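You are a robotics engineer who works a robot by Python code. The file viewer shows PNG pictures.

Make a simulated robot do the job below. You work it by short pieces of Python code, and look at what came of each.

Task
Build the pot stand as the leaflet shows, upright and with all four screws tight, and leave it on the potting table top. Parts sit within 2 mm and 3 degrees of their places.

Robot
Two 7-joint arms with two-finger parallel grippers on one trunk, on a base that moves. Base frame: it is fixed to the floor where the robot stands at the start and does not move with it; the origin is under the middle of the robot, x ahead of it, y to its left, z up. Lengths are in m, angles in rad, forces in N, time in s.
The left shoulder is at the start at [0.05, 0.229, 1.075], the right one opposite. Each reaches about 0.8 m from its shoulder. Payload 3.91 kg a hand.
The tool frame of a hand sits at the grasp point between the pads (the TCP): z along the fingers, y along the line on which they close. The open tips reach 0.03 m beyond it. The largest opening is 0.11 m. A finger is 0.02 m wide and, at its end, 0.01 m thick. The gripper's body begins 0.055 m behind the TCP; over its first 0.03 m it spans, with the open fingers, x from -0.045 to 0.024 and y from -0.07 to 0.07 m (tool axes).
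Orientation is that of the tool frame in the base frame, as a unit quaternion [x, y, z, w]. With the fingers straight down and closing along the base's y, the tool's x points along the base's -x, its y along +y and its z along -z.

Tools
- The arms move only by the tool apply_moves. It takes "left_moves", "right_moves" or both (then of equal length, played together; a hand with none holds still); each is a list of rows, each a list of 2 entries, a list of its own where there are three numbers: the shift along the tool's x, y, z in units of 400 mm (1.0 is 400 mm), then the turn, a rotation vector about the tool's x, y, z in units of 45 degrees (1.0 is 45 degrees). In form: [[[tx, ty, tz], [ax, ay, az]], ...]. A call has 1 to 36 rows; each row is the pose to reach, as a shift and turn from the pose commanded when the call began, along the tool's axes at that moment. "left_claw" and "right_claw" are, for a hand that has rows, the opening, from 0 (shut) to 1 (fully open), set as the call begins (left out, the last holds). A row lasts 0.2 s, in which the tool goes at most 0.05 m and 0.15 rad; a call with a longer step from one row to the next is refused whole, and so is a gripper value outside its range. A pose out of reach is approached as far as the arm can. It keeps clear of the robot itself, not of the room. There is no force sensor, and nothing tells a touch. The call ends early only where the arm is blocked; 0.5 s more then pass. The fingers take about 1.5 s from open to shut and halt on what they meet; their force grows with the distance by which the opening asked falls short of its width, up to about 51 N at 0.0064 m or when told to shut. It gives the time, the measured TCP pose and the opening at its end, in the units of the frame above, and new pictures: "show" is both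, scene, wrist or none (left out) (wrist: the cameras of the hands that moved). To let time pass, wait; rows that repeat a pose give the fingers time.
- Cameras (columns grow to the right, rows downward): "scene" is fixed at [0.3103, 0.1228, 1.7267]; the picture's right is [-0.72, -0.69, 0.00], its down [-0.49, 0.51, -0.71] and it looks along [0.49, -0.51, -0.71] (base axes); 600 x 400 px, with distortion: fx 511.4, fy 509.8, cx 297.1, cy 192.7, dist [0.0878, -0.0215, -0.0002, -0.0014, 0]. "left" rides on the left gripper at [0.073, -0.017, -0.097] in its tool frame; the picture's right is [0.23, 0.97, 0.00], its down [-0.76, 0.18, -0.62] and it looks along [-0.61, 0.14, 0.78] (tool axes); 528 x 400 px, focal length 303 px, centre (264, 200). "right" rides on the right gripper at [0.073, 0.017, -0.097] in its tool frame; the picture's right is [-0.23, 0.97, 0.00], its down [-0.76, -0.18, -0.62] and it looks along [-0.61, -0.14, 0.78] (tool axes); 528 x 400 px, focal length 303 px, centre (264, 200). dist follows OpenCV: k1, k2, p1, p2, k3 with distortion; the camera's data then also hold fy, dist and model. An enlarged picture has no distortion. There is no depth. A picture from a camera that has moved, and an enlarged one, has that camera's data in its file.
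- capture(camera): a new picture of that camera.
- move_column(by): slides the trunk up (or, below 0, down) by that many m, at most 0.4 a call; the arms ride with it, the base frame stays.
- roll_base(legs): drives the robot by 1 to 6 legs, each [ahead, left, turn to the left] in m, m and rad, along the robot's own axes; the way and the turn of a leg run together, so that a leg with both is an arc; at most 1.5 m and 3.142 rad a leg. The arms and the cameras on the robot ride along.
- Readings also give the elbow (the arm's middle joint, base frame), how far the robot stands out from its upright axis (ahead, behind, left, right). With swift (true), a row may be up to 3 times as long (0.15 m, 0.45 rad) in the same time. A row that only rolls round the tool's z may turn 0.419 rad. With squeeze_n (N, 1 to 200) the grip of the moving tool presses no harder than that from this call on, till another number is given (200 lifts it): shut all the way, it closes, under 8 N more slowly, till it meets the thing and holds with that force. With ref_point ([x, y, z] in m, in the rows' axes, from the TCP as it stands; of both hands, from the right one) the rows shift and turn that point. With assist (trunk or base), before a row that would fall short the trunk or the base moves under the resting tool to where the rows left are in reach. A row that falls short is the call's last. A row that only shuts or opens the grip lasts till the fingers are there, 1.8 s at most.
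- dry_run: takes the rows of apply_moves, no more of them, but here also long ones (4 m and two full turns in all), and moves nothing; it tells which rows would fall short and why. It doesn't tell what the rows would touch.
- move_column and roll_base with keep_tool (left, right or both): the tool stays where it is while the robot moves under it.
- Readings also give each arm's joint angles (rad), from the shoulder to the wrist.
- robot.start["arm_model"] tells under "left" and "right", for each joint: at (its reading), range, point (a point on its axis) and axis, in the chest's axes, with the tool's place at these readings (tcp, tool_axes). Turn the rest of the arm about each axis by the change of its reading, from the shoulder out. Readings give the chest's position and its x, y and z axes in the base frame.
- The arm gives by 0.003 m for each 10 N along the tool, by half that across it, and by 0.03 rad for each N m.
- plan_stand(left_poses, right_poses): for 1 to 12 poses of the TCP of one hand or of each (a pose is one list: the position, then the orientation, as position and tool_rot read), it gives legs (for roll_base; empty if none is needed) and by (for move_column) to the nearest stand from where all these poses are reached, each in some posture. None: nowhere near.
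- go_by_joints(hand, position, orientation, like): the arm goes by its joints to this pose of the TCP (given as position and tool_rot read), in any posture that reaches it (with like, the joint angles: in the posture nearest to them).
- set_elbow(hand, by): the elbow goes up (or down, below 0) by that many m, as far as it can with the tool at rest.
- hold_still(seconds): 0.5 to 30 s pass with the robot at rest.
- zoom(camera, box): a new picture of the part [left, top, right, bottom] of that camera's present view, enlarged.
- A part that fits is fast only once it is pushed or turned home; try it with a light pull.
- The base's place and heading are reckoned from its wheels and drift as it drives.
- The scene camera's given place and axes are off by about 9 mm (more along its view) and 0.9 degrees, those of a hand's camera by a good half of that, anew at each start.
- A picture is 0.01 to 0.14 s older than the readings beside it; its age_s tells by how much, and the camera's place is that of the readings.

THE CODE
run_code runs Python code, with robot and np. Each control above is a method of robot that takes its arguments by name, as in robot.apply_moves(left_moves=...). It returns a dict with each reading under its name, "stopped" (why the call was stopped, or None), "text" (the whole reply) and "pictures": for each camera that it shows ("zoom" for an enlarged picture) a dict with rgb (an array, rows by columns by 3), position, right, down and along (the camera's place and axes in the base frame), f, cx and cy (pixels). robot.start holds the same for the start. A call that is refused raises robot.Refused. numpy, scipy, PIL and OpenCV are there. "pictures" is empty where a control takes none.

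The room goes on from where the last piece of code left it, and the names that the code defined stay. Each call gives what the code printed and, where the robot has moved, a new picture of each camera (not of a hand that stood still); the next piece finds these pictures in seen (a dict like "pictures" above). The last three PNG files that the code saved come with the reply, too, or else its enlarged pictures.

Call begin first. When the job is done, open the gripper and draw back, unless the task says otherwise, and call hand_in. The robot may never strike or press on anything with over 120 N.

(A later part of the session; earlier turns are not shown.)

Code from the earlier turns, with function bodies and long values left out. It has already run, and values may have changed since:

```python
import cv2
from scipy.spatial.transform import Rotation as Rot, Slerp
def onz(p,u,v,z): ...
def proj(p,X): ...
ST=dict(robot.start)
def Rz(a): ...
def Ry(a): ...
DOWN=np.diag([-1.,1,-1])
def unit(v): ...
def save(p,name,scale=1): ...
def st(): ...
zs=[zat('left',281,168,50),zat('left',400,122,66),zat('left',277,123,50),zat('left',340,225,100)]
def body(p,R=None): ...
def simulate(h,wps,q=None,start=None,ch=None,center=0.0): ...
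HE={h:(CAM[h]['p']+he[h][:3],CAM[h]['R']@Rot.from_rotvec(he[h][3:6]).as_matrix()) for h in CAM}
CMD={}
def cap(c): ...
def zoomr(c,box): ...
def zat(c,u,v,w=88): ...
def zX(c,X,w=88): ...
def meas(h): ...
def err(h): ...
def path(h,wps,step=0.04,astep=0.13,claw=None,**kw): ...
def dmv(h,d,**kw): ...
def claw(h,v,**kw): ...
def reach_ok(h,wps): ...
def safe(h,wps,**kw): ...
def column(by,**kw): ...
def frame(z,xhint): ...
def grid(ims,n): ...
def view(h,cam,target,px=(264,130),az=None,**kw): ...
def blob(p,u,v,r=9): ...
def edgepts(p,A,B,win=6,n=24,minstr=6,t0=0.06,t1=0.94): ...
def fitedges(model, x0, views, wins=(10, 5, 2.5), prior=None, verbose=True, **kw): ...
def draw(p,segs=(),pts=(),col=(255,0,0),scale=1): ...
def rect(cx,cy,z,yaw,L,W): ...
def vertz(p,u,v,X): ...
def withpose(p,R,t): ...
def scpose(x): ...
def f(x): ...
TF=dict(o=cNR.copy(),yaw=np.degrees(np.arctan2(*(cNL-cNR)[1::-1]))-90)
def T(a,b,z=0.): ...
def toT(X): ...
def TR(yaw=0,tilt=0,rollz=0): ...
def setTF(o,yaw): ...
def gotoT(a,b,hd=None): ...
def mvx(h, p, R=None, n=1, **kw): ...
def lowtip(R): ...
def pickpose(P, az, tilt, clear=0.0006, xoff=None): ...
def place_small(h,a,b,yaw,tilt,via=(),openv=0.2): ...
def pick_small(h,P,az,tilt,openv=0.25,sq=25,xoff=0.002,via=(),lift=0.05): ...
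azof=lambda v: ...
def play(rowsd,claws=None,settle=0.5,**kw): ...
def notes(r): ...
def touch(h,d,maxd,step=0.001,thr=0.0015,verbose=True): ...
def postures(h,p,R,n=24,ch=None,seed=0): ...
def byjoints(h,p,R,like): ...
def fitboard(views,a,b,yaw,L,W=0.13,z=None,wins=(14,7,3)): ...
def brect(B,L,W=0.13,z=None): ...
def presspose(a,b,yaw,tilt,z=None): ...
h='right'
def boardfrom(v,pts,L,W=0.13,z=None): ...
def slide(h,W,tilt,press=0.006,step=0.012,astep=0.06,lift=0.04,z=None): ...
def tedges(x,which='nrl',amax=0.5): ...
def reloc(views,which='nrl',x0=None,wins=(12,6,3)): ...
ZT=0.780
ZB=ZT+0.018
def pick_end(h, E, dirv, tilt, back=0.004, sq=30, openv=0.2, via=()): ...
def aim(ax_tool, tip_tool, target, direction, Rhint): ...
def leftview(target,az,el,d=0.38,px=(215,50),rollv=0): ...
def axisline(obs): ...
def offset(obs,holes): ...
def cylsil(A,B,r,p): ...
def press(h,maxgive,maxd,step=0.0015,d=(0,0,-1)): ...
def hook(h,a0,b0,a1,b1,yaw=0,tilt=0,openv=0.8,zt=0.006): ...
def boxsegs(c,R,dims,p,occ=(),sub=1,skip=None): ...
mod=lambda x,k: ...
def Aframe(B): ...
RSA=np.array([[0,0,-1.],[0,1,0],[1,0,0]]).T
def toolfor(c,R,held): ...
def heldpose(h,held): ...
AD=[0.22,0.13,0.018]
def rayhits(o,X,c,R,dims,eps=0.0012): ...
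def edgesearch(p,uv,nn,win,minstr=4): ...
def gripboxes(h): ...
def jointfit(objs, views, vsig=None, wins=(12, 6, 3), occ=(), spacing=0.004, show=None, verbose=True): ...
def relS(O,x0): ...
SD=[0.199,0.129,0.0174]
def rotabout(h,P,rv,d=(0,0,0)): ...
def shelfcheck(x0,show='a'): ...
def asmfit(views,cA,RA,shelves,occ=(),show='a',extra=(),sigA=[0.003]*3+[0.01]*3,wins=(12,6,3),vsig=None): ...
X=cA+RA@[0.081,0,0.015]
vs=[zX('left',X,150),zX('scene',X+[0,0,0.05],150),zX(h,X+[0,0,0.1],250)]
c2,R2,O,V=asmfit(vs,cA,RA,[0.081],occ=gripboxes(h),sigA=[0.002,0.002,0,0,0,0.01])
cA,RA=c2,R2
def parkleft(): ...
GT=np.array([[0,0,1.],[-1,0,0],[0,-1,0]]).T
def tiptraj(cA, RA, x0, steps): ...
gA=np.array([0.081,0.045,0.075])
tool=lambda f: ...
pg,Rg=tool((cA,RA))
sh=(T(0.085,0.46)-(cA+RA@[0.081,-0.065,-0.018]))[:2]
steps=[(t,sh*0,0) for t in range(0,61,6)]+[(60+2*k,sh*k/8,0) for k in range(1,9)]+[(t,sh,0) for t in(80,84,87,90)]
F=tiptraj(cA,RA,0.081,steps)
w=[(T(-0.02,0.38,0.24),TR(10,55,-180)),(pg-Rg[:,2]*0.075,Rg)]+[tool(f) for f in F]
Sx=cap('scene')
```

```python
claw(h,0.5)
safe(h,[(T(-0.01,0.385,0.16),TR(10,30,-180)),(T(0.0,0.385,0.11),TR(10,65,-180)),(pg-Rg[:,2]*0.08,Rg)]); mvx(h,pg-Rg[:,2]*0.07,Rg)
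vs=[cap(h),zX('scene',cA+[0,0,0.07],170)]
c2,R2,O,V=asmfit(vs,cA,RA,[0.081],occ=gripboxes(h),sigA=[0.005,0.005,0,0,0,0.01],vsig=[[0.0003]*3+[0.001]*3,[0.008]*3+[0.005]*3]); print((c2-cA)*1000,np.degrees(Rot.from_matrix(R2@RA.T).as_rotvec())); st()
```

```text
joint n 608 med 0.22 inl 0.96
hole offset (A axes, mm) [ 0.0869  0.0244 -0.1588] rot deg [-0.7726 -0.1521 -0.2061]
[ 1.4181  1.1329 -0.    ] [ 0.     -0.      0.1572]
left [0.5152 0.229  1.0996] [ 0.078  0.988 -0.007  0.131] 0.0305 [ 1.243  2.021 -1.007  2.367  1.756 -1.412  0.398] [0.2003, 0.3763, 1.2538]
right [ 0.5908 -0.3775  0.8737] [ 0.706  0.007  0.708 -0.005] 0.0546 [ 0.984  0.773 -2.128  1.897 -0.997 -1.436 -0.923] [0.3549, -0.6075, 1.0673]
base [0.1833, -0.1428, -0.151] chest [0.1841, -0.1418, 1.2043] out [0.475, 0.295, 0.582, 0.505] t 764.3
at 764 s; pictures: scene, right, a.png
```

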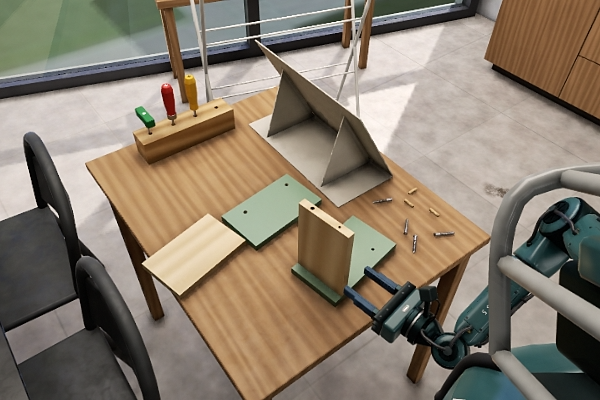

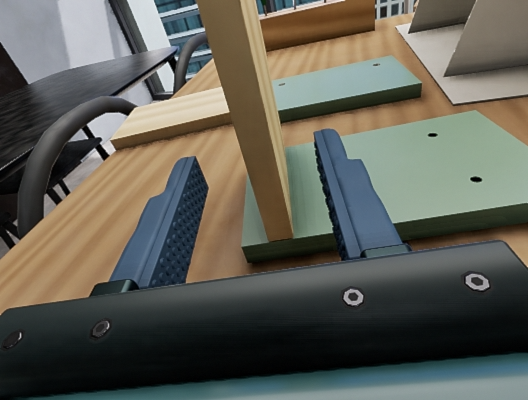

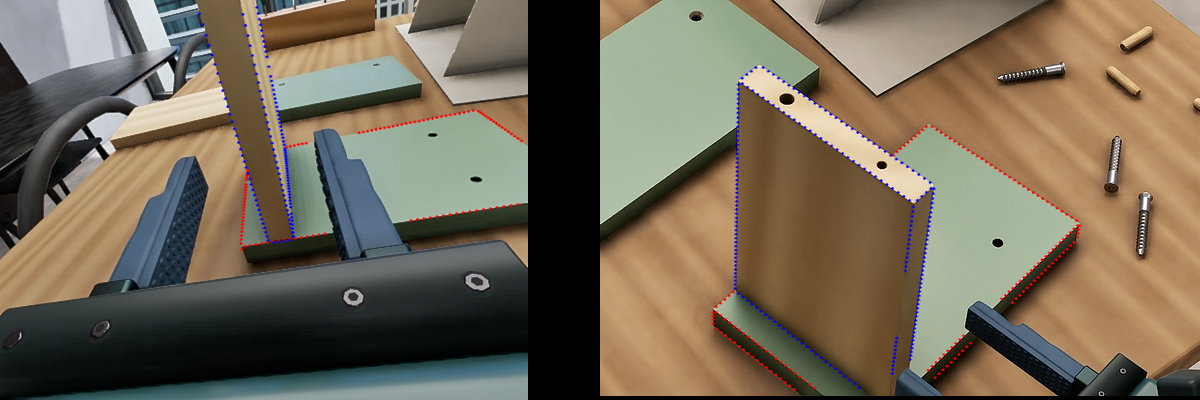

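```python
cA,RA=c2,R2; pg,Rg=tool((cA,RA))
mvx(h,pg,Rg,step=0.015); print(claw(h,0,squeeze_n=200),err(h))
C0=CMD[h]; F0=(cA,RA); M0=meas(h); HELDA=(M0[1].T@(cA-M0[0]),M0[1].T@RA)
def carry(f,F0,C0):
    Q=f[1]@F0[1].T; return f[0]+Q@(C0[0]-F0[0]),Q@C0[1]
sh=(T(0.125,0.48)-(cA+RA@[0.081,-0.065,-0.018]))[:2]; yw=-45-(azof(-RA[:,1])-TF['yaw']); print(sh,yw)
steps=[(t,sh*0,0) for t in range(3,61,3)]+[(60+16*k/20,sh*k/20,yw*k/20) for k in range(1,21)]+[(t,sh,yw) for t in(79,82,85,87,89,90)]
F=tiptraj(cA,RA,0.081,steps); W=[carry(f,F0,C0) for f in F]
print(reach_ok(h,W[::2]+W[-1:]),simulate(h,W[::2],start=CMD[h],center=0.1))
path(h,W[:15],step=0.02,astep=0.06); print(err(h)); save(zX('scene',cA+[0.05,0,0.07],170),'a')
```

```text
0.0181 (array([-0.1229,  0.1721,  0.7415]), array([ 4.2158,  1.5693, -1.8203]))
[-0.071   0.0671] -55.05238716732466
(True, 'every row is in reach') (array([ 1.3674,  0.2919, -1.6006,  0.9007,  1.4529, -1.3781, -1.7289]), np.float64(7.596708771787235e-16), np.float64(0.5337915046453459))
(array([ 0.0463, -0.4197,  0.6016]), array([-2.8038,  2.067 ,  2.6038]))
at 773 s; pictures: scene, right, a.png
```

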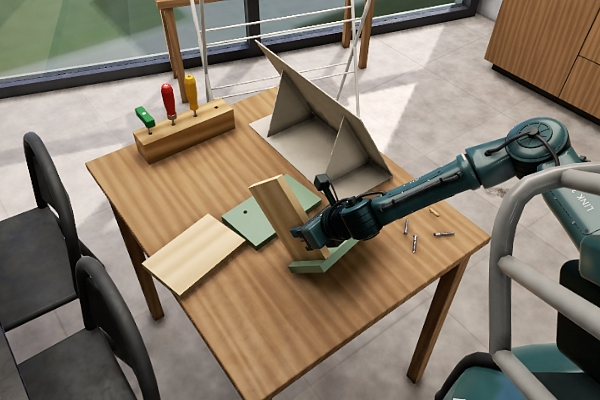

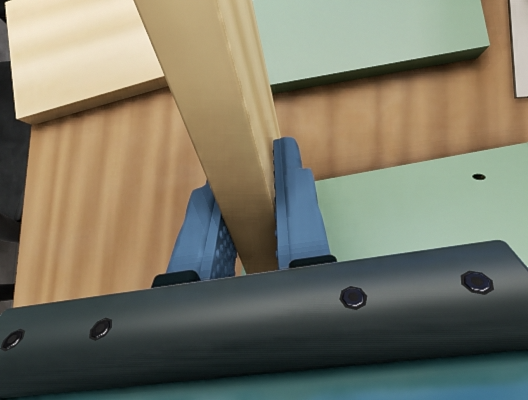

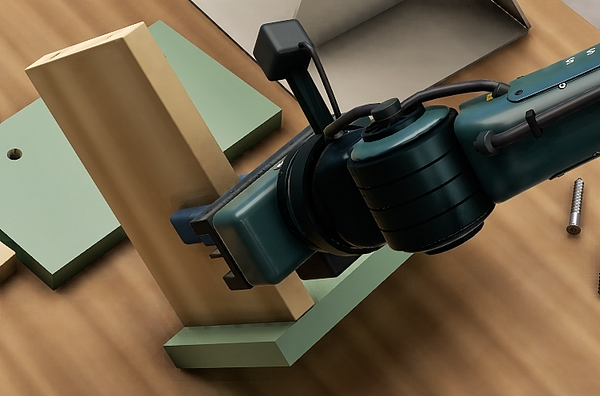

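```python
path(h,W[15:40],step=0.02,astep=0.06); print(err(h))
path(h,W[40:],step=0.02,astep=0.03); print(err(h))
dmv(h,[0,0,-0.002]); print(err(h))
cH,RH=heldpose(h,HELDA); print(toT(cH),RH)
save(zX('scene',cH,170),'a'); st()
```

```text
(array([ 1.2713, -0.4636, -0.5864]), array([3.0935, 4.1424, 3.9019]))
(array([ 0.457 ,  0.6246, -0.28  ]), array([2.7026, 1.8748, 1.0461]))
(array([0.554 , 0.4871, 1.6662]), array([2.9706, 2.2968, 0.897 ]))
[0.0803 0.4105 0.0646] [[ 0.8062 -0.0001  0.5916]
 [ 0.5916 -0.0028 -0.8062]
 [ 0.0017  1.     -0.0023]]
left [0.5151 0.229  1.0996] [ 0.078  0.988 -0.007  0.131] 0.0305 [ 1.236  2.023 -1.     2.367  1.759 -1.408  0.396] [0.2005, 0.3755, 1.2562]
right [ 0.7556 -0.3789  0.8906] [ 0.891 -0.453 -0.001 -0.001] 0.0181 [ 1.494  0.253 -1.927  0.855  1.768 -1.239 -1.772] [0.4872, -0.4786, 1.1745]
base [0.1833, -0.1428, -0.151] chest [0.1818, -0.143, 1.2035] out [0.663, 0.295, 0.581, 0.36] t 782.2
at 782 s; pictures: scene, right, a.png
```

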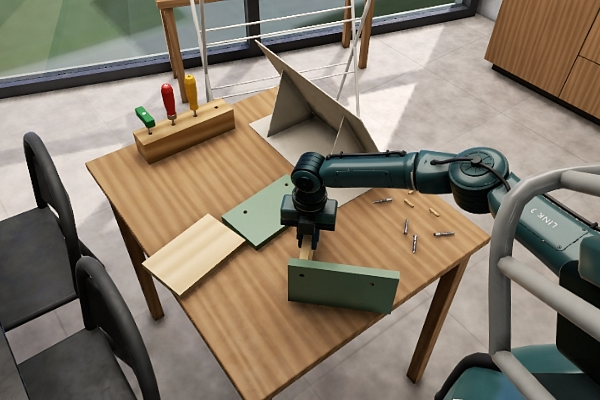

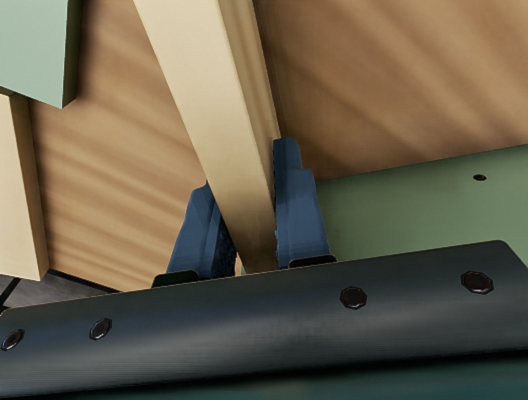

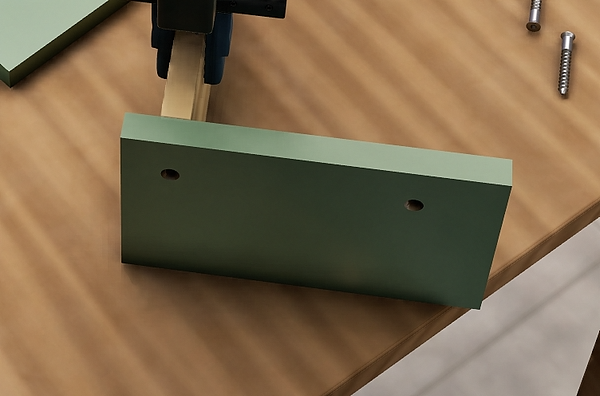

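```python
dmv(h,[0,0,0.002]); claw(h,0.45); dmv(h,[0,0,0.08],step=0.02)
safe(h,[(T(0.10,0.44,0.24),TR(-45,0,-90)),(T(0.06,0.52,0.20),TR(-45,0,0))],claw=1)
vs=[cap(h),zX('scene',cH,170)]
cH,RH,O,V=asmfit(vs,cH,RH,[0.081],occ=gripboxes(h),sigA=[0.005,0.005,0.0003,0.001,0.001,0.02],vsig=[[0.0003]*3+[0.001]*3,[0.008]*3+[0.005]*3]); print(toT(cH),RH)
safe(h,[(T(0.10,0.3,0.22),TR(-45,0,0)),(T(0.12,0.18,0.10),TR(-45,0,0))],claw=0.6); zs=zX(h,T(0.15,0.14,0),160); save(zs,'b'); st()
```

```text
Traceback (most recent call last):
  File "code101", line 3, in <module>
    safe(h,[(T(0.10,0.44,0.24),TR(-45,0,-90)),(T(0.06,0.52,0.20),TR(-45,0,0))],claw=1)
    ~~~~^^^^^^^^^^^^^^^^^^^^^^^^^^^^^^^^^^^^^^^^^^^^^^^^^^^^^^^^^^^^^^^^^^^^^^^^^^^^^^
  File "code29", line 62, in safe
    if not ok: raise RuntimeError(t)
               ^^^^^^^^^^^^^^^^^^^^^
RuntimeError: right hand would fall short: row 2 (row 2: joint 7 at its end (1 is at the shoulder); short by 0.027 m and 1.344 rad; another posture of the arm reaches the last pose; with assist the robot looks for a place from which the rows are in reach)
at 786 s; pictures: scene, right
```

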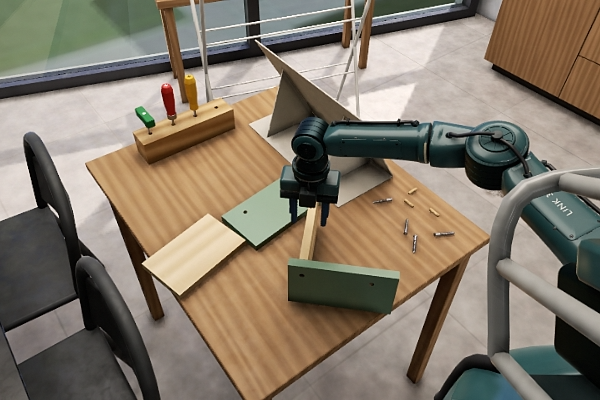

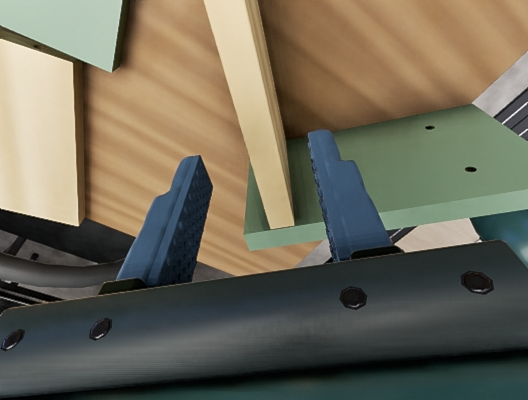

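```python
def rel(base,rows):
    p0,R0=base; out=[]; prev=np.zeros(3)
    for p,R in rows:
        rv=Rot.from_matrix(R0.T@R).as_rotvec(); n=np.linalg.norm(rv)
        if n>1e-6:
            rv=min([rv/n*(n+2*np.pi*k) for k in(-1,0,1)],key=lambda c:np.linalg.norm(c-prev))
        prev=rv; out.append([(R0.T@(p-p0)/0.4).tolist(),(rv/(np.pi/4)).tolist()])
    return out
v0=cap(h); ob=gripboxes(h)
safe(h,[(T(0.10,0.44,0.24),TR(-45,0,-90)),(T(0.06,0.52,0.20),TR(-45,0,0))],claw=1)
vs=[cap(h),zX('scene',cH,170)]
cH,RH,O,V=asmfit(vs,cH,RH,[0.081],occ=gripboxes(h),sigA=[0.005,0.005,0.0003,0.001,0.001,0.02],vsig=[[0.0003]*3+[0.001]*3,[0.008]*3+[0.005]*3]); print(toT(cH),RH)
safe(h,[(T(0.10,0.3,0.22),TR(-45,0,0)),(T(0.12,0.18,0.10),TR(-45,0,0))],claw=0.6); zs=zX(h,T(0.15,0.14,0),160); save(zs,'b'); st()
```

```text
joint n 330 med 0.23 inl 0.97
hole offset (A axes, mm) [ 0.2374 -0.1278  1.1939] rot deg [ 0.0121  0.2025 -0.0389]
[0.0792 0.4118 0.0646] [[ 0.8086 -0.0007  0.5883]
 [ 0.5883 -0.0023 -0.8086]
 [ 0.0019  1.     -0.0014]]
left [0.5152 0.229  1.0995] [ 0.078  0.988 -0.007  0.131] 0.0305 [ 1.25   2.018 -0.995  2.363  1.766 -1.428  0.398] [0.2039, 0.3775, 1.2496]
right [ 0.6465 -0.6009  0.8807] [0.453 0.891 0.001 0.002] 0.0667 [ 1.62   0.853 -2.115  1.241  1.782 -1.103  1.115] [0.3799, -0.6304, 1.1983]
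base [0.1833, -0.1428, -0.151] chest [0.182, -0.1423, 1.2003] out [0.586, 0.295, 0.582, 0.52] t 795.5
at 795 s; pictures: scene, right, a.png, b.png
```

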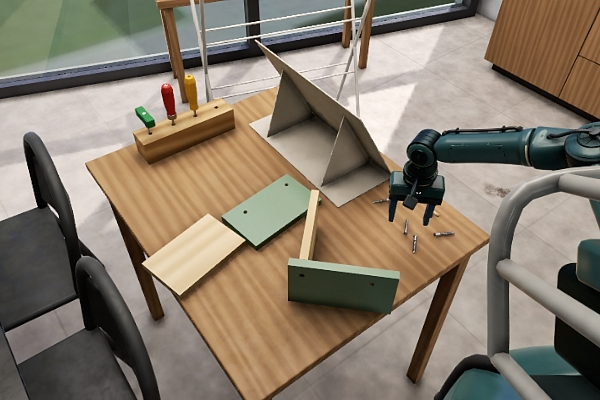

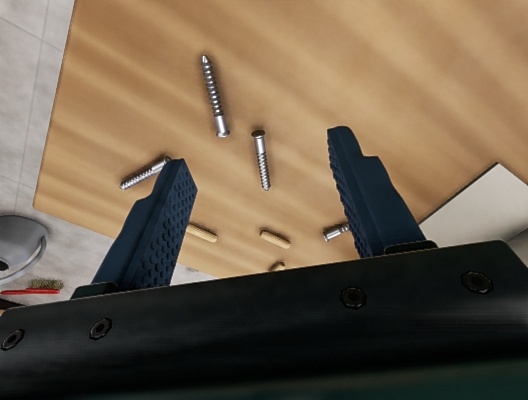

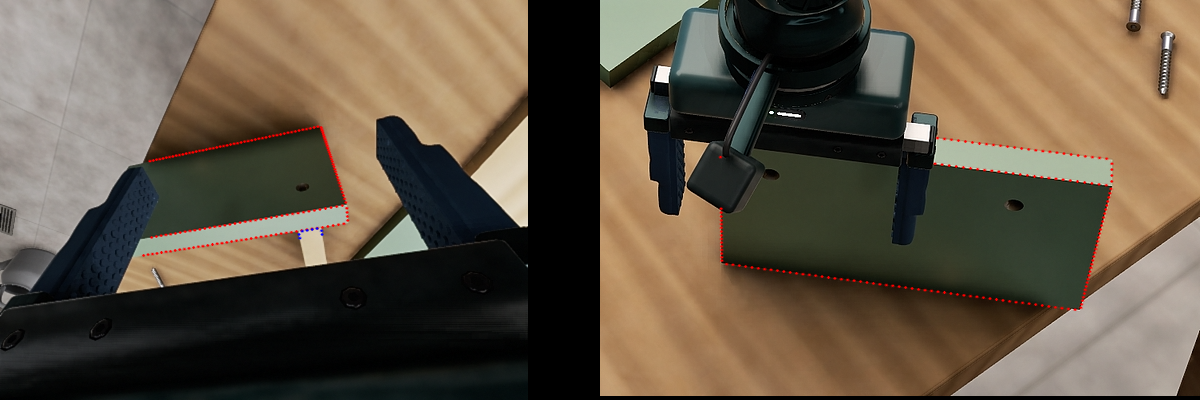

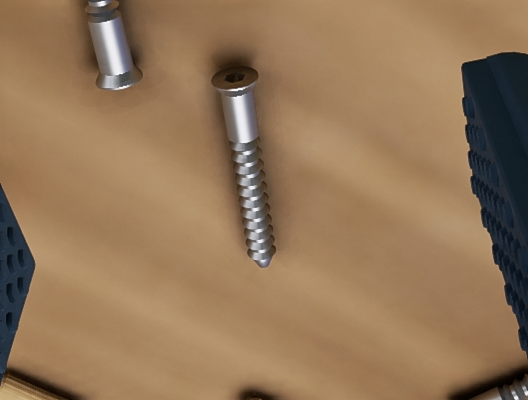

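```python
hd=onz(zs,234.5,78,ZT+0.005); tp=onz(zs,264,265,ZT+0.0033); print(np.linalg.norm(hd-tp),azof(tp-hd)-TF['yaw'])
def pick_screw(hd,tp,tilt=0,along=0.0145,sq=40,via=()):
    u=unit(tp-hd); p,R=pickpose(hd+u*along,azof(u),tilt,xoff=0 if tilt==0 else 0.004)
    safe(h,list(via)+[(p+[0,0,0.04],R)],claw=0.16); mvx(h,p+[0,0,0.012],R,step=0.02); dmv(h,[0,0,-0.009],step=0.01)
    e,ok=touch(h,[0,0,-1],0.009,thr=0.0013)
    pm,Rm=meas(h); print('tip z',round(pm[2]-lowtip(Rm),4),'xy err',(pm-p)[:2]*1000)
    if not ok: raise RuntimeError('no contact')
    dmv(h,[0,0,e+0.0002]); w=claw(h,0,squeeze_n=sq); Tg=meas(h); dmv(h,[0,0,0.05],step=0.015); print('width',w,ST[h+'_grip_width'])
    ax=Tg[1].T@u; ax[1]=0; ax=unit(ax); hh=Tg[1].T@(hd-Tg[0]); hh[1]=0
    return ax,hh
sax,shd=pick_screw(hd,tp); stip=shd+sax*0.05; print(sax,shd,stip)
SH=cH+RH@[0.081,0.035,-0.018]; NA=RH[:,2]; NA=unit([NA[0],NA[1],0]); print(toT(SH))
p,R=aim(sax,stip,SH-NA*0.012,NA,TR(-45,0))
safe(h,[(T(0.10,0.25,0.20),TR(-45,0)),(p-NA*0.02+[0,0,0.085],R),(p-NA*0.02,R)]); mvx(h,p,R,step=0.01)
pl,Rl=leftview(SH,-95,22,0.36,px=(205,45)); print(toT(pl),toT(pl+Rl@[0,0,0.147]),toT(pl+Rl@HE['left'][0]),reach_ok('left',[(T(0.06,0.82,0.33),TR(-60,30)),(pl,Rl)]))
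```

```text
0.04978455676520546 -50.17839426316161
touch [0.3, -0.1, -0.3, -0.2, 0.8, 1.8] at [ 0.6595 -0.6289  0.8096]
tip z 0.7796 xy err [-0.7587  0.9952]
width 0.0053 0.0053
[-0.9994  0.      0.0341] [0.0142 0.     0.0255] [-0.0358  0.      0.0272]
[0.1237 0.4817 0.0998]
[0.1656 0.6926 0.2425] [0.177  0.5713 0.1603] [0.1528 0.8151 0.2343] (True, 'every row is in reach')
at 818 s; pictures: scene, right
```

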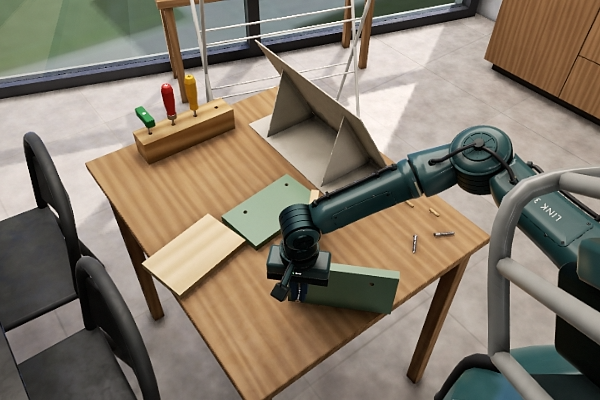

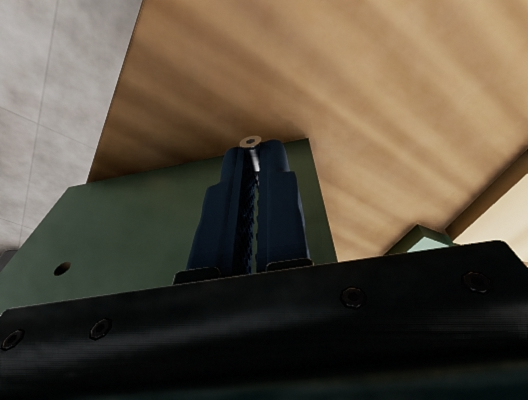

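```python
pl,Rl=leftview(SH,-100,20,0.43,px=(205,45)); print(toT(pl),toT(pl+Rl@[0,0,0.147]),toT(pl+Rl@HE['left'][0]))
safe('left',[(T(0.06,0.85,0.33),TR(-60,30)),(pl,Rl)])
def screwviews(target,show='a',w=60):
    uL=zX('left',target,w); uR=zat(h,255,160,132); pm,Rm=meas(h)
    segs=[(pm+Rm@shd,pm+Rm@stip)]
    save(grid([draw(u,segs,[SH]) for u in(uL,uR)],2),show); return uL,uR
uL,uR=screwviews(SH-NA*0.02,w=88)
```

```text
[0.1961 0.7577 0.2589] [0.1964 0.6331 0.181 ] [0.194  0.8805 0.2465]
at 822 s; pictures: scene, left, a.png
```

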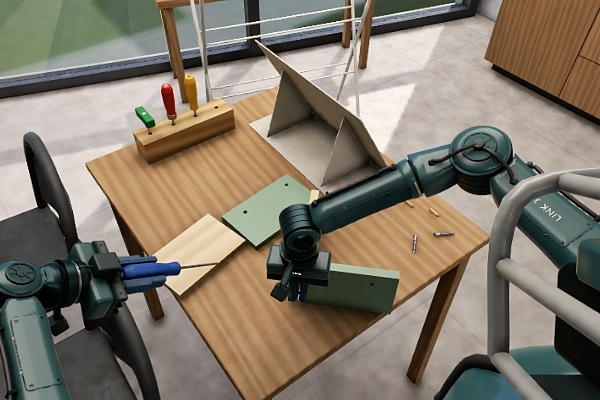

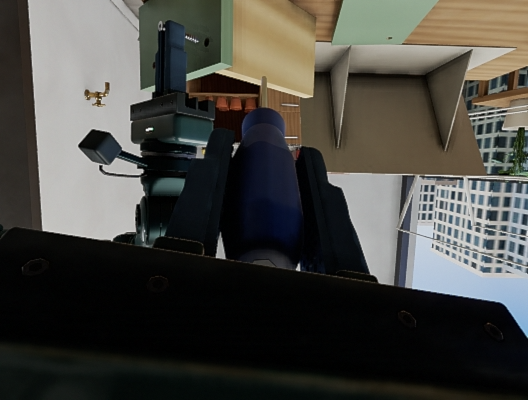

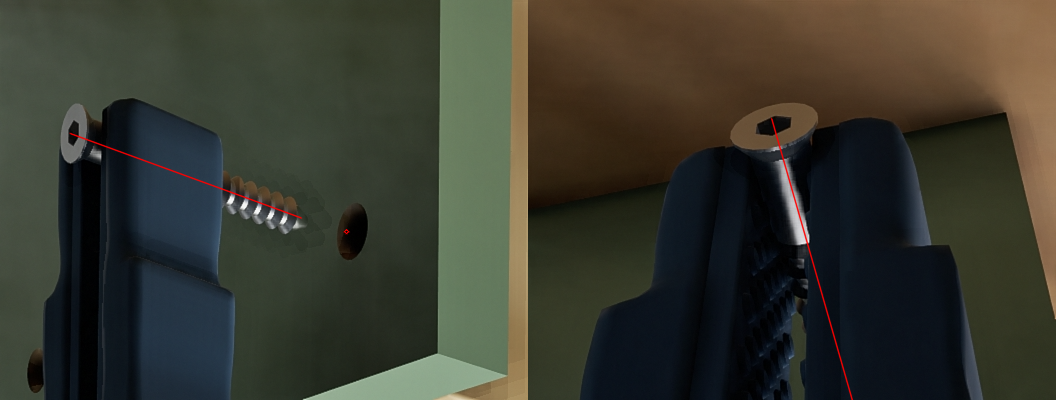

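```python
sax=unit([-1,0,0.002]); stip=shd+sax*0.05
def fitH(views,cH,RH,occ=(),show=None,wins=(8,4,2.5),vsig=None):
    O,V=jointfit([dict(c=cH-RH@[0,0,0.009],R=RH,dims=AD,sig=[0.004,0.004,0.0005,0.001,0.001,0.02])],views,occ=occ,show=show,wins=wins,vsig=vsig or [[1e-4]*6]*len(views))
    c=O[0][0]+O[0][1]@[0,0,0.009]; print('A moved',(c-cH)*1000,np.degrees(Rot.from_matrix(O[0][1]@RH.T).as_rotvec())); return c,O[0][1]
cH,RH=fitH([cap(h),zX('left',SH,150)],cH,RH,occ=gripboxes(h),vsig=[[1e-4]*6,[0.002]*6])
SH=cH+RH@[0.081,0.035,-0.018]; NA=unit([RH[0,2],RH[1,2],0])
p,R=aim(sax,stip,SH-NA*0.002,NA,CMD[h][1]); mvx(h,p,R,step=0.005)
uL,uR=screwviews(SH-NA*0.015,w=88); print(err(h))
```

```text
joint n 216 med 0.14 inl 1.0
A moved [ 0.7711 -1.4705 -0.0757] [-0.0213 -0.003   0.2148]
(array([ 1.6666, -0.2005,  0.4563]), array([2.774 , 0.4761, 3.4886]))
at 824 s; pictures: scene, right, a.png
```

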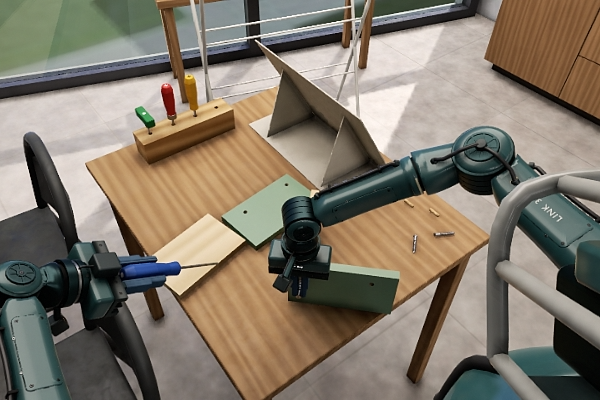

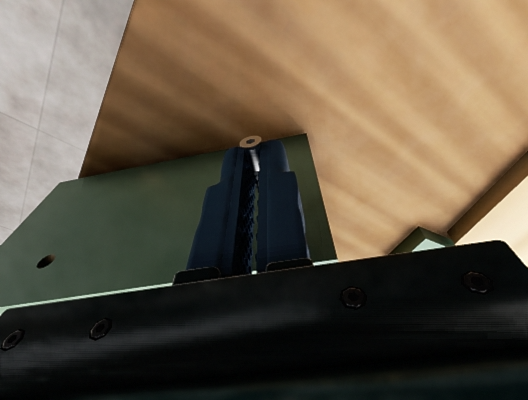

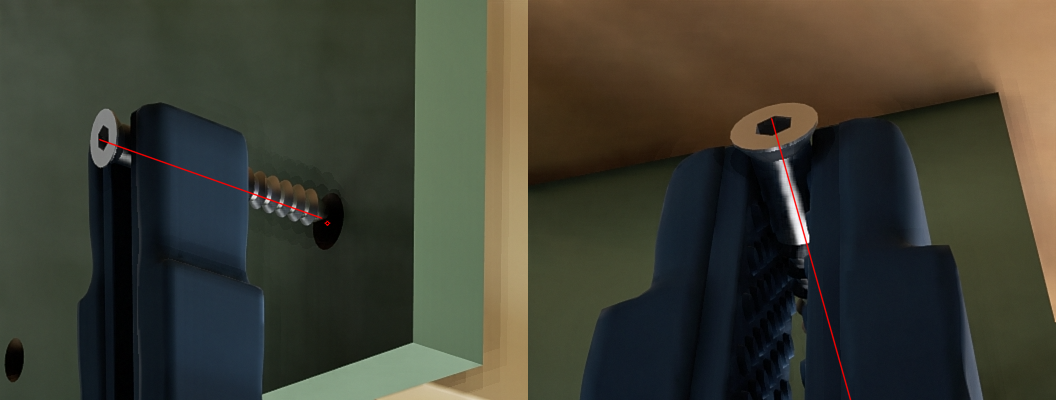

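```python
def boxof(c,X,w):
    u,v=proj(cap(c),X); W,H=(600,400) if c=='scene' else (528,400); hh=w*H/W
    u=np.clip(u,w/2,W-w/2); v=np.clip(v,hh/2,H-hh/2); return [u-w/2,v-hh/2,u+w/2,v+hh/2]
def shiftof(a,b,u,v,r=25,s=20):
    u,v=int(u),int(v); ga=a['rgb'].astype(np.float32); gb=b['rgb'].astype(np.float32)
    t=ga[v-r:v+r,u-r:u+r]; w=gb[max(0,v-r-s):v+r+s,max(0,u-r-s):u+r+s]
    m=cv2.matchTemplate(w,t,cv2.TM_CCOEFF_NORMED); j,i=np.unravel_index(np.argmax(m),m.shape)
    return i-(u-r-max(0,u-r-s)),j-(v-r-max(0,v-r-s))
bx=boxof('left',SH-NA*0.015,88); ref0=zoomr('left',bx); cu=proj(ref0,cH+RH@[0.11,0.065,-0.018]); log=[]
for i in range(12):
    dmv(h,NA*0.002); z=zoomr('left',bx); s=shiftof(ref0,z,*cu); log.append((2*(i+1),int(s[0]),int(s[1])))
    if max(abs(s[0]),abs(s[1]))>=7: break
print(log); uL,uR=screwviews(SH-NA*0.015,w=88); print(err(h))
```

```text
[(2, 0, 0), (4, 0, 0), (6, 0, 0), (8, 1, 0), (10, 10, 2)]
(array([ 0.0494, -0.4819,  0.5015]), array([ 4.1809, -1.4268,  2.885 ]))
at 829 s; pictures: scene, right, a.png
```

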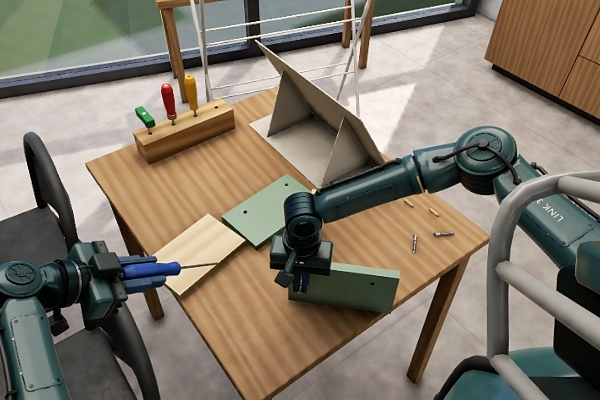

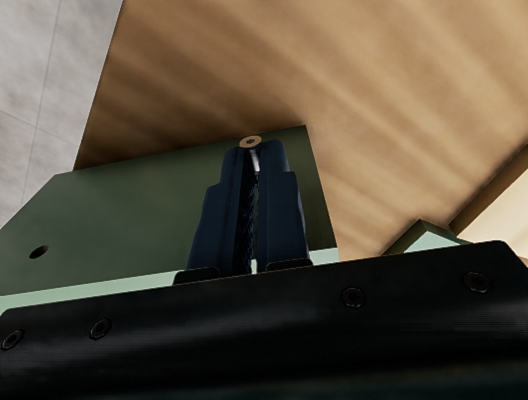

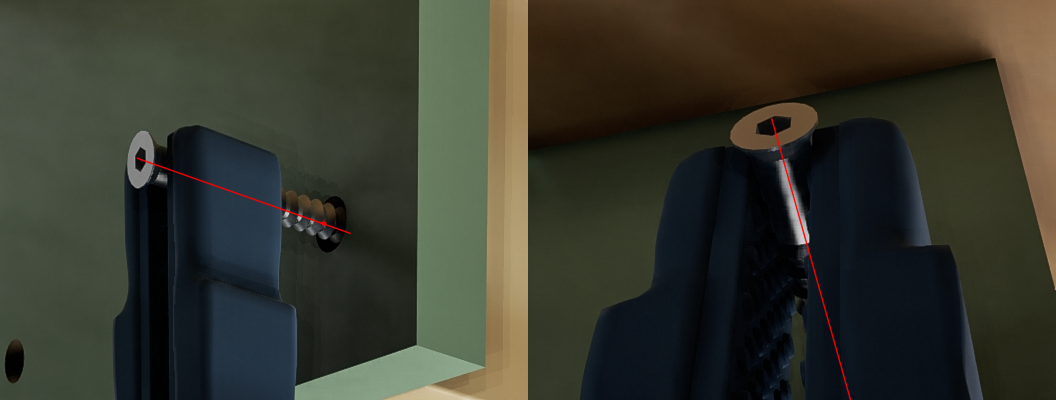

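```python
za=zX('left',SH,36)
dmv(h,-NA*0.003)
vR=zat(h,200,190,396)
cH,RH=fitH([vR,cap(h),zX('left',SH,150)],cH,RH,occ=gripboxes(h),vsig=[[1e-4]*6,[1e-4]*6,[0.002]*6],show='b')
SH=cH+RH@[0.081,0.035,-0.018]; pm,Rm=meas(h); print('tip in A axes',RH.T@(pm+Rm@stip-SH)*1000,'axis',RH.T@Rm@sax)
zb=zX('left',SH,36); save(grid([za,zb],2),'a')
```

```text
joint n 332 med 0.14 inl 0.97
A moved [ 0.6647 -1.0442 -0.0627] [-0.0214 -0.0013 -0.3018]
tip in A axes [ 0.3211 -0.5712  3.5763] axis [ 0.0062 -0.0065  1.    ]
at 830 s; pictures: scene, b.png, a.png
```

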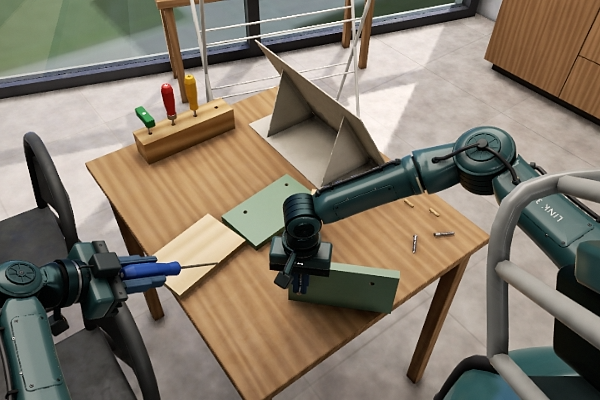

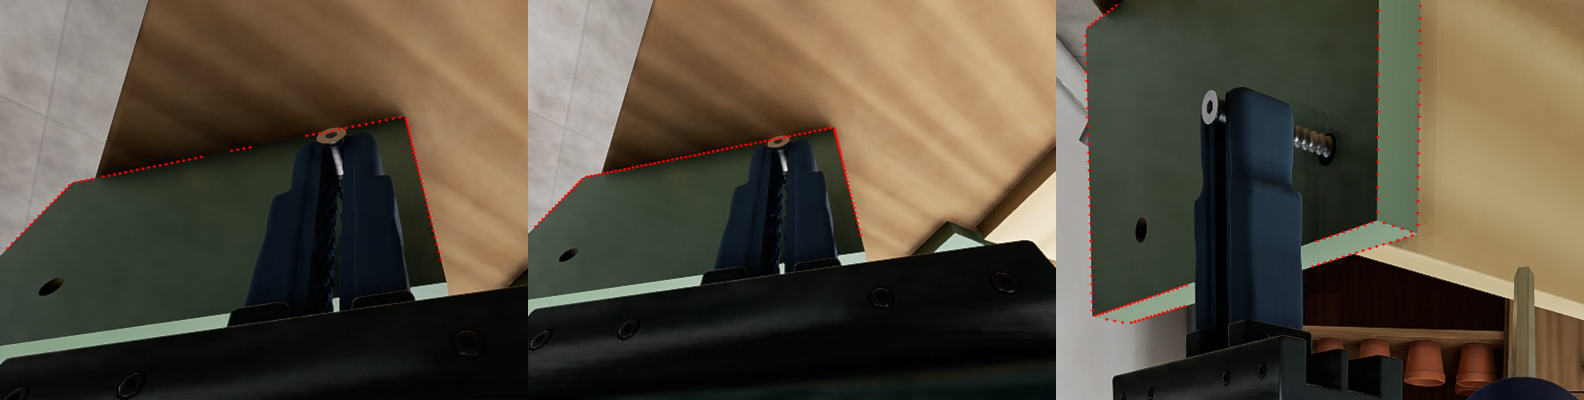

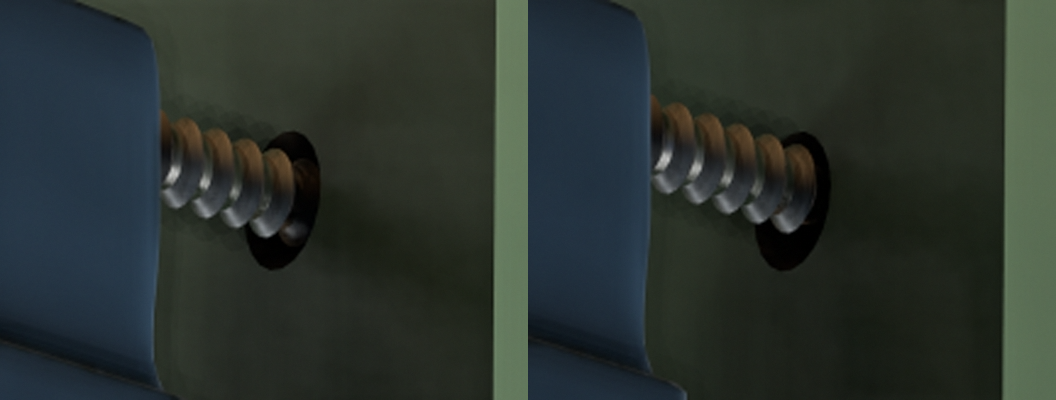

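```python
dmv(h,RH@[-0.0003,0.0011,0.001]); zb=zX('left',SH,36)
bx=boxof('left',SH-NA*0.015,88); ref0=zoomr('left',bx); cu=proj(ref0,cH+RH@[0.11,0.065,-0.018]); log=[]
for i in range(10):
    dmv(h,NA*0.002); z=zoomr('left',bx); s=shiftof(ref0,z,*cu); log.append((2*(i+1),int(s[0]),int(s[1])))
    if max(abs(s[0]),abs(s[1]))>=7: break
print(log); zc=zX('left',SH,36); save(grid([zb,zc],2),'a'); print(err(h))
```

```text
[(2, 0, 0), (4, 0, 0), (6, -2, 1), (8, -2, 1), (10, -3, 1), (12, -3, 1), (14, -3, 1), (16, -2, 1), (18, 6, 3), (20, 12, 5)]
(array([-0.2059,  0.5465,  0.5528]), array([ 5.226 , -0.2082,  4.662 ]))
at 842 s; pictures: scene, right, a.png
```

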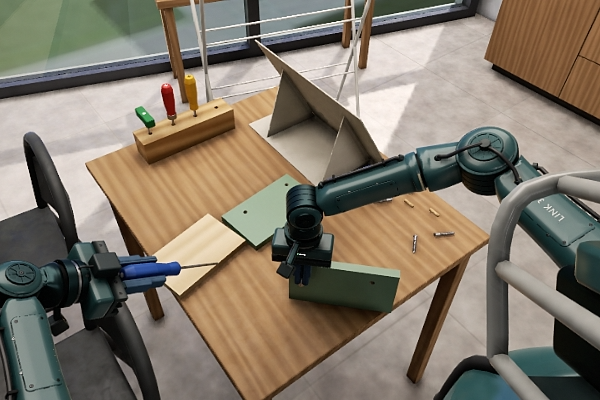

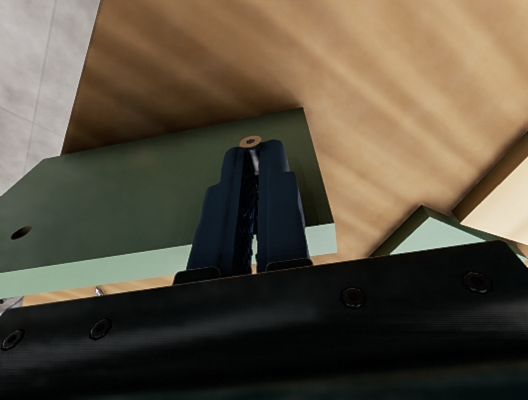

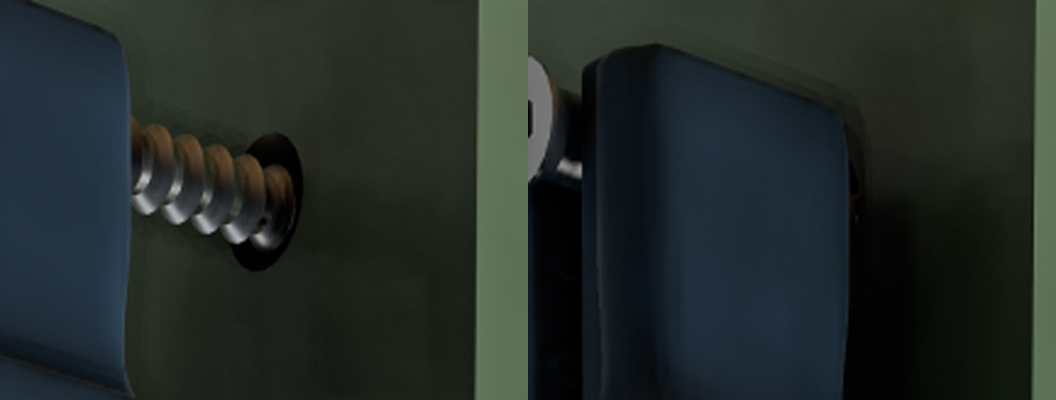

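```python
claw(h,0.17); dmv(h,-NA*0.006); dmv(h,[0,0,0.09],step=0.015)
cH,RH=fitH([cap(h),zX('left',SH,150)],cH,RH,occ=gripboxes(h),vsig=[[1e-4]*6,[0.002]*6],wins=(12,6,3))
SH=cH+RH@[0.081,0.035,-0.018]; NA=unit([RH[0,2],RH[1,2],0])
zL=zX('left',SH-NA*0.015,50); zR=zX(h,SH-NA*0.015,88); save(grid([draw(z,[(SH,SH-NA*0.03)]) for z in(zL,zR)],2),'a')
```

```text
joint n 383 med 0.18 inl 0.97
A moved [ 0.9993 -2.7458 -0.4652] [-0.0333 -0.0272 -0.4449]
at 846 s; pictures: scene, right, a.png
```

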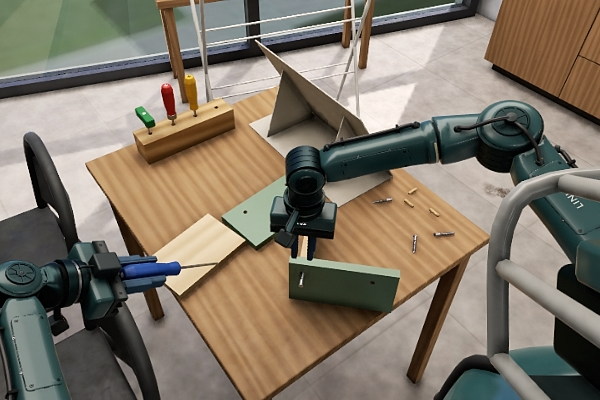

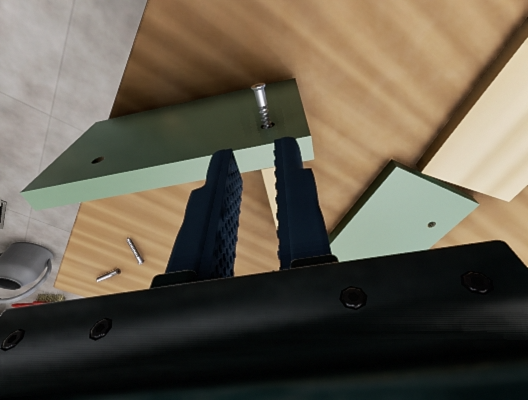

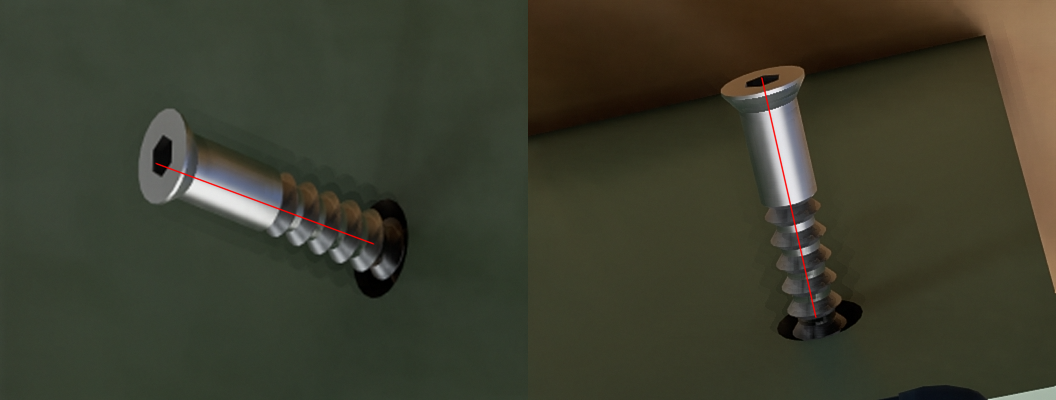

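```python
TIP=np.array([0.0,-0.0013,0.1474]); DAX=np.array([0,-0.0088,1.0]); DAX=unit(DAX)
def drvpose(tipw,axis,psi,ref=(0,0,1)):
    R0=frame(axis,ref); Rf=frame(DAX,[1,0,0])
    R=R0@Rz(psi)@Rf.T
    return np.array(tipw)-R@TIP,R
print(toT(ST['chest position']),toT(SH))
for psi in(0,180):
    p,R=drvpose(SH-NA*0.04,NA,psi); print(psi,toT(p),toT(p-R[:,2]*0.19))
    for o in postures('left',p,R,20): print('  ',o[0],o[1],toT(o[2]))
```

```text
[-0.4116  0.5606  0.4192] [0.1275 0.4766 0.0991]
0 [-0.0039  0.6102  0.0991] [-0.1359  0.7468  0.0991]
   0.64 [ 0.8341  0.7819 -1.8457  1.8698  1.6752  0.759   2.3571] [-0.1941  0.9952  0.2583]
   0.64 [ 0.2801  0.7507 -1.1442  1.8699 -1.8045 -0.3493 -0.735 ] [-0.2894  0.9882  0.1917]
   0.64 [ 0.8108  0.7863 -1.8157  1.8699 -1.4765 -0.7412 -0.7875] [-0.1981  0.9961  0.2554]
   0.64 [-0.1452  0.4233 -0.5248  1.8696 -1.0681  0.2199 -1.7954] [-0.3875  0.9079  0.133 ]
   0.47 [-0.0983  0.4898 -0.6064  1.8698  2.3964 -0.1552  1.076 ] [-0.3742  0.9255  0.1401]
   0.45 [-0.0478  0.5478 -0.6872  1.8695 -0.2094  0.1201 -2.5527] [-0.3608  0.9404  0.1476]
   0.41 [ 0.1218  0.6802 -0.9336  1.8696  1.054   0.2161  2.5954] [-0.3211  0.9724  0.1714]
   0.37 [-0.2979 -0.0345 -0.1142  1.8697 -1.6444  0.708  -1.5612] [-0.4345  0.7765  0.1173]
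   0.17 [-0.3056 -0.2304  0.036   1.8695  1.3795 -0.9079  1.5432] [-0.4342  0.7194  0.1252]
   0.09 [ 1.2914  0.5362 -2.4718  1.8698 -1.2133 -1.1949 -0.6621] [-0.1053  0.9385  0.3289]
180 [-0.0039  0.6102  0.0991] [-0.1383  0.7444  0.0991]
   0.64 [-0.1966  0.3385 -0.4412  1.8742 -1.2735  0.2852  1.4826] [-0.403   0.8845  0.1262]
   0.64 [ 0.0644  0.643  -0.8629  1.8742  0.9739  0.1787 -0.5078] [-0.3338  0.9636  0.1634]
   0.56 [-0.2673  0.1543 -0.273   1.8742  1.6354 -0.4843 -1.5628] [-0.4254  0.8319  0.1179]
   0.4 [ 1.074   0.6931 -2.1638  1.8745 -1.3279 -0.9773  2.38  ] [-0.1498  0.9759  0.2907]
   0.35 [-0.3074 -0.055  -0.1065  1.8743 -1.6582  0.7043  1.5748] [-0.4373  0.7703  0.1183]
   0.23 [ 1.1979  0.6136 -2.3366  1.8745  1.8841  1.1029 -0.7199] [-0.1246  0.9574  0.3109]
at 846 s; pictures: none, as the robot has not moved
```

```python
L='left'
p,R=drvpose(SH-NA*0.05,NA,180)
w=[(T(0.05,0.80,0.25),drvpose(SH,unit(Rz(TF['yaw']-70)@[1,0,-0.3]),180)[1]),(p-NA*0.04+[0,0,0.06],R)]
print(simulate(L,w,start=CMD[L],center=0.1)); safe(L,w); st()
safe(L,[drvpose(SH-NA*0.09+[0,0,0.06],NA,90),drvpose(SH-NA*0.06,NA,90)]); mvx(L,*drvpose(SH-NA*0.045,NA,90),step=0.01); st()
def drvviews(w=60):
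    pm,Rm=meas(L); X=pm+Rm@TIP
    return zX(L,X+NA*0.005,w),zX(h,X,110),(pm,Rm)
k90=drvviews()
safe(L,[drvpose(SH-NA*0.045,NA,0)]); mvx(L,*drvpose(SH-NA*0.045,NA,0)); k0=drvviews(); st()
save(grid([draw(z,[(k[2][0]+k[2][1]@TIP,k[2][0]+k[2][1]@(TIP-DAX*0.06))]) for k in(k90,k0) for z in k[:2]],2),'a')
```

```text
(array([-0.2062,  0.6967, -0.5513,  2.1642,  1.9173, -0.0251, -1.4753]), np.float64(1.7438528384667298e-14), np.float64(0.34175201654537446))
left [ 0.567  -0.1154  0.9396] [ 0.32   0.631 -0.323  0.629] 0.0305 [-0.202  0.698 -0.55   2.152  2.185 -0.031 -1.733] [0.2634, 0.2718, 0.9586]
right [ 0.6903 -0.2931  0.9968] [ 0.455  0.89   0.004 -0.003] 0.0183 [ 1.792  0.302 -1.967  1.36   1.862 -1.297  1.766] [0.4774, -0.4941, 1.2601]
base [0.1833, -0.1428, -0.151] chest [0.1829, -0.1442, 1.2022] out [0.581, 0.295, 0.492, 0.375] t 848.9
left [ 0.5888 -0.1536  0.878 ] [-0.218  0.676 -0.67   0.215] 0.0302 [-0.124  0.487 -0.592  1.878  2.379 -0.154 -0.489] [0.2694, 0.2135, 0.9225]
right [ 0.6903 -0.2932  0.9969] [ 0.455  0.89   0.004 -0.003] 0.0183 [ 1.791  0.302 -1.967  1.36   1.862 -1.297  1.766] [0.4788, -0.494, 1.2627]
base [0.1833, -0.1428, -0.151] chest [0.1829, -0.1442, 1.2026] out [0.581, 0.295, 0.435, 0.375] t 855.0
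left [ 0.5905 -0.1536  0.8787] [ 0.627 -0.327  0.627  0.327] 0.0302 [-0.11   0.503 -0.606  1.871  2.496 -0.166  0.977] [0.2739, 0.218, 0.9223]
right [ 0.6903 -0.2932  0.9969] [ 0.455  0.89   0.004 -0.003] 0.0183 [ 1.792  0.302 -1.967  1.36   1.862 -1.297  1.766] [0.4788, -0.494, 1.2627]
base [0.1833, -0.1428, -0.151] chest [0.1829, -0.1442, 1.2025] out [0.581, 0.295, 0.439, 0.375] t 860.4
at 860 s; pictures: scene, left, a.png
```

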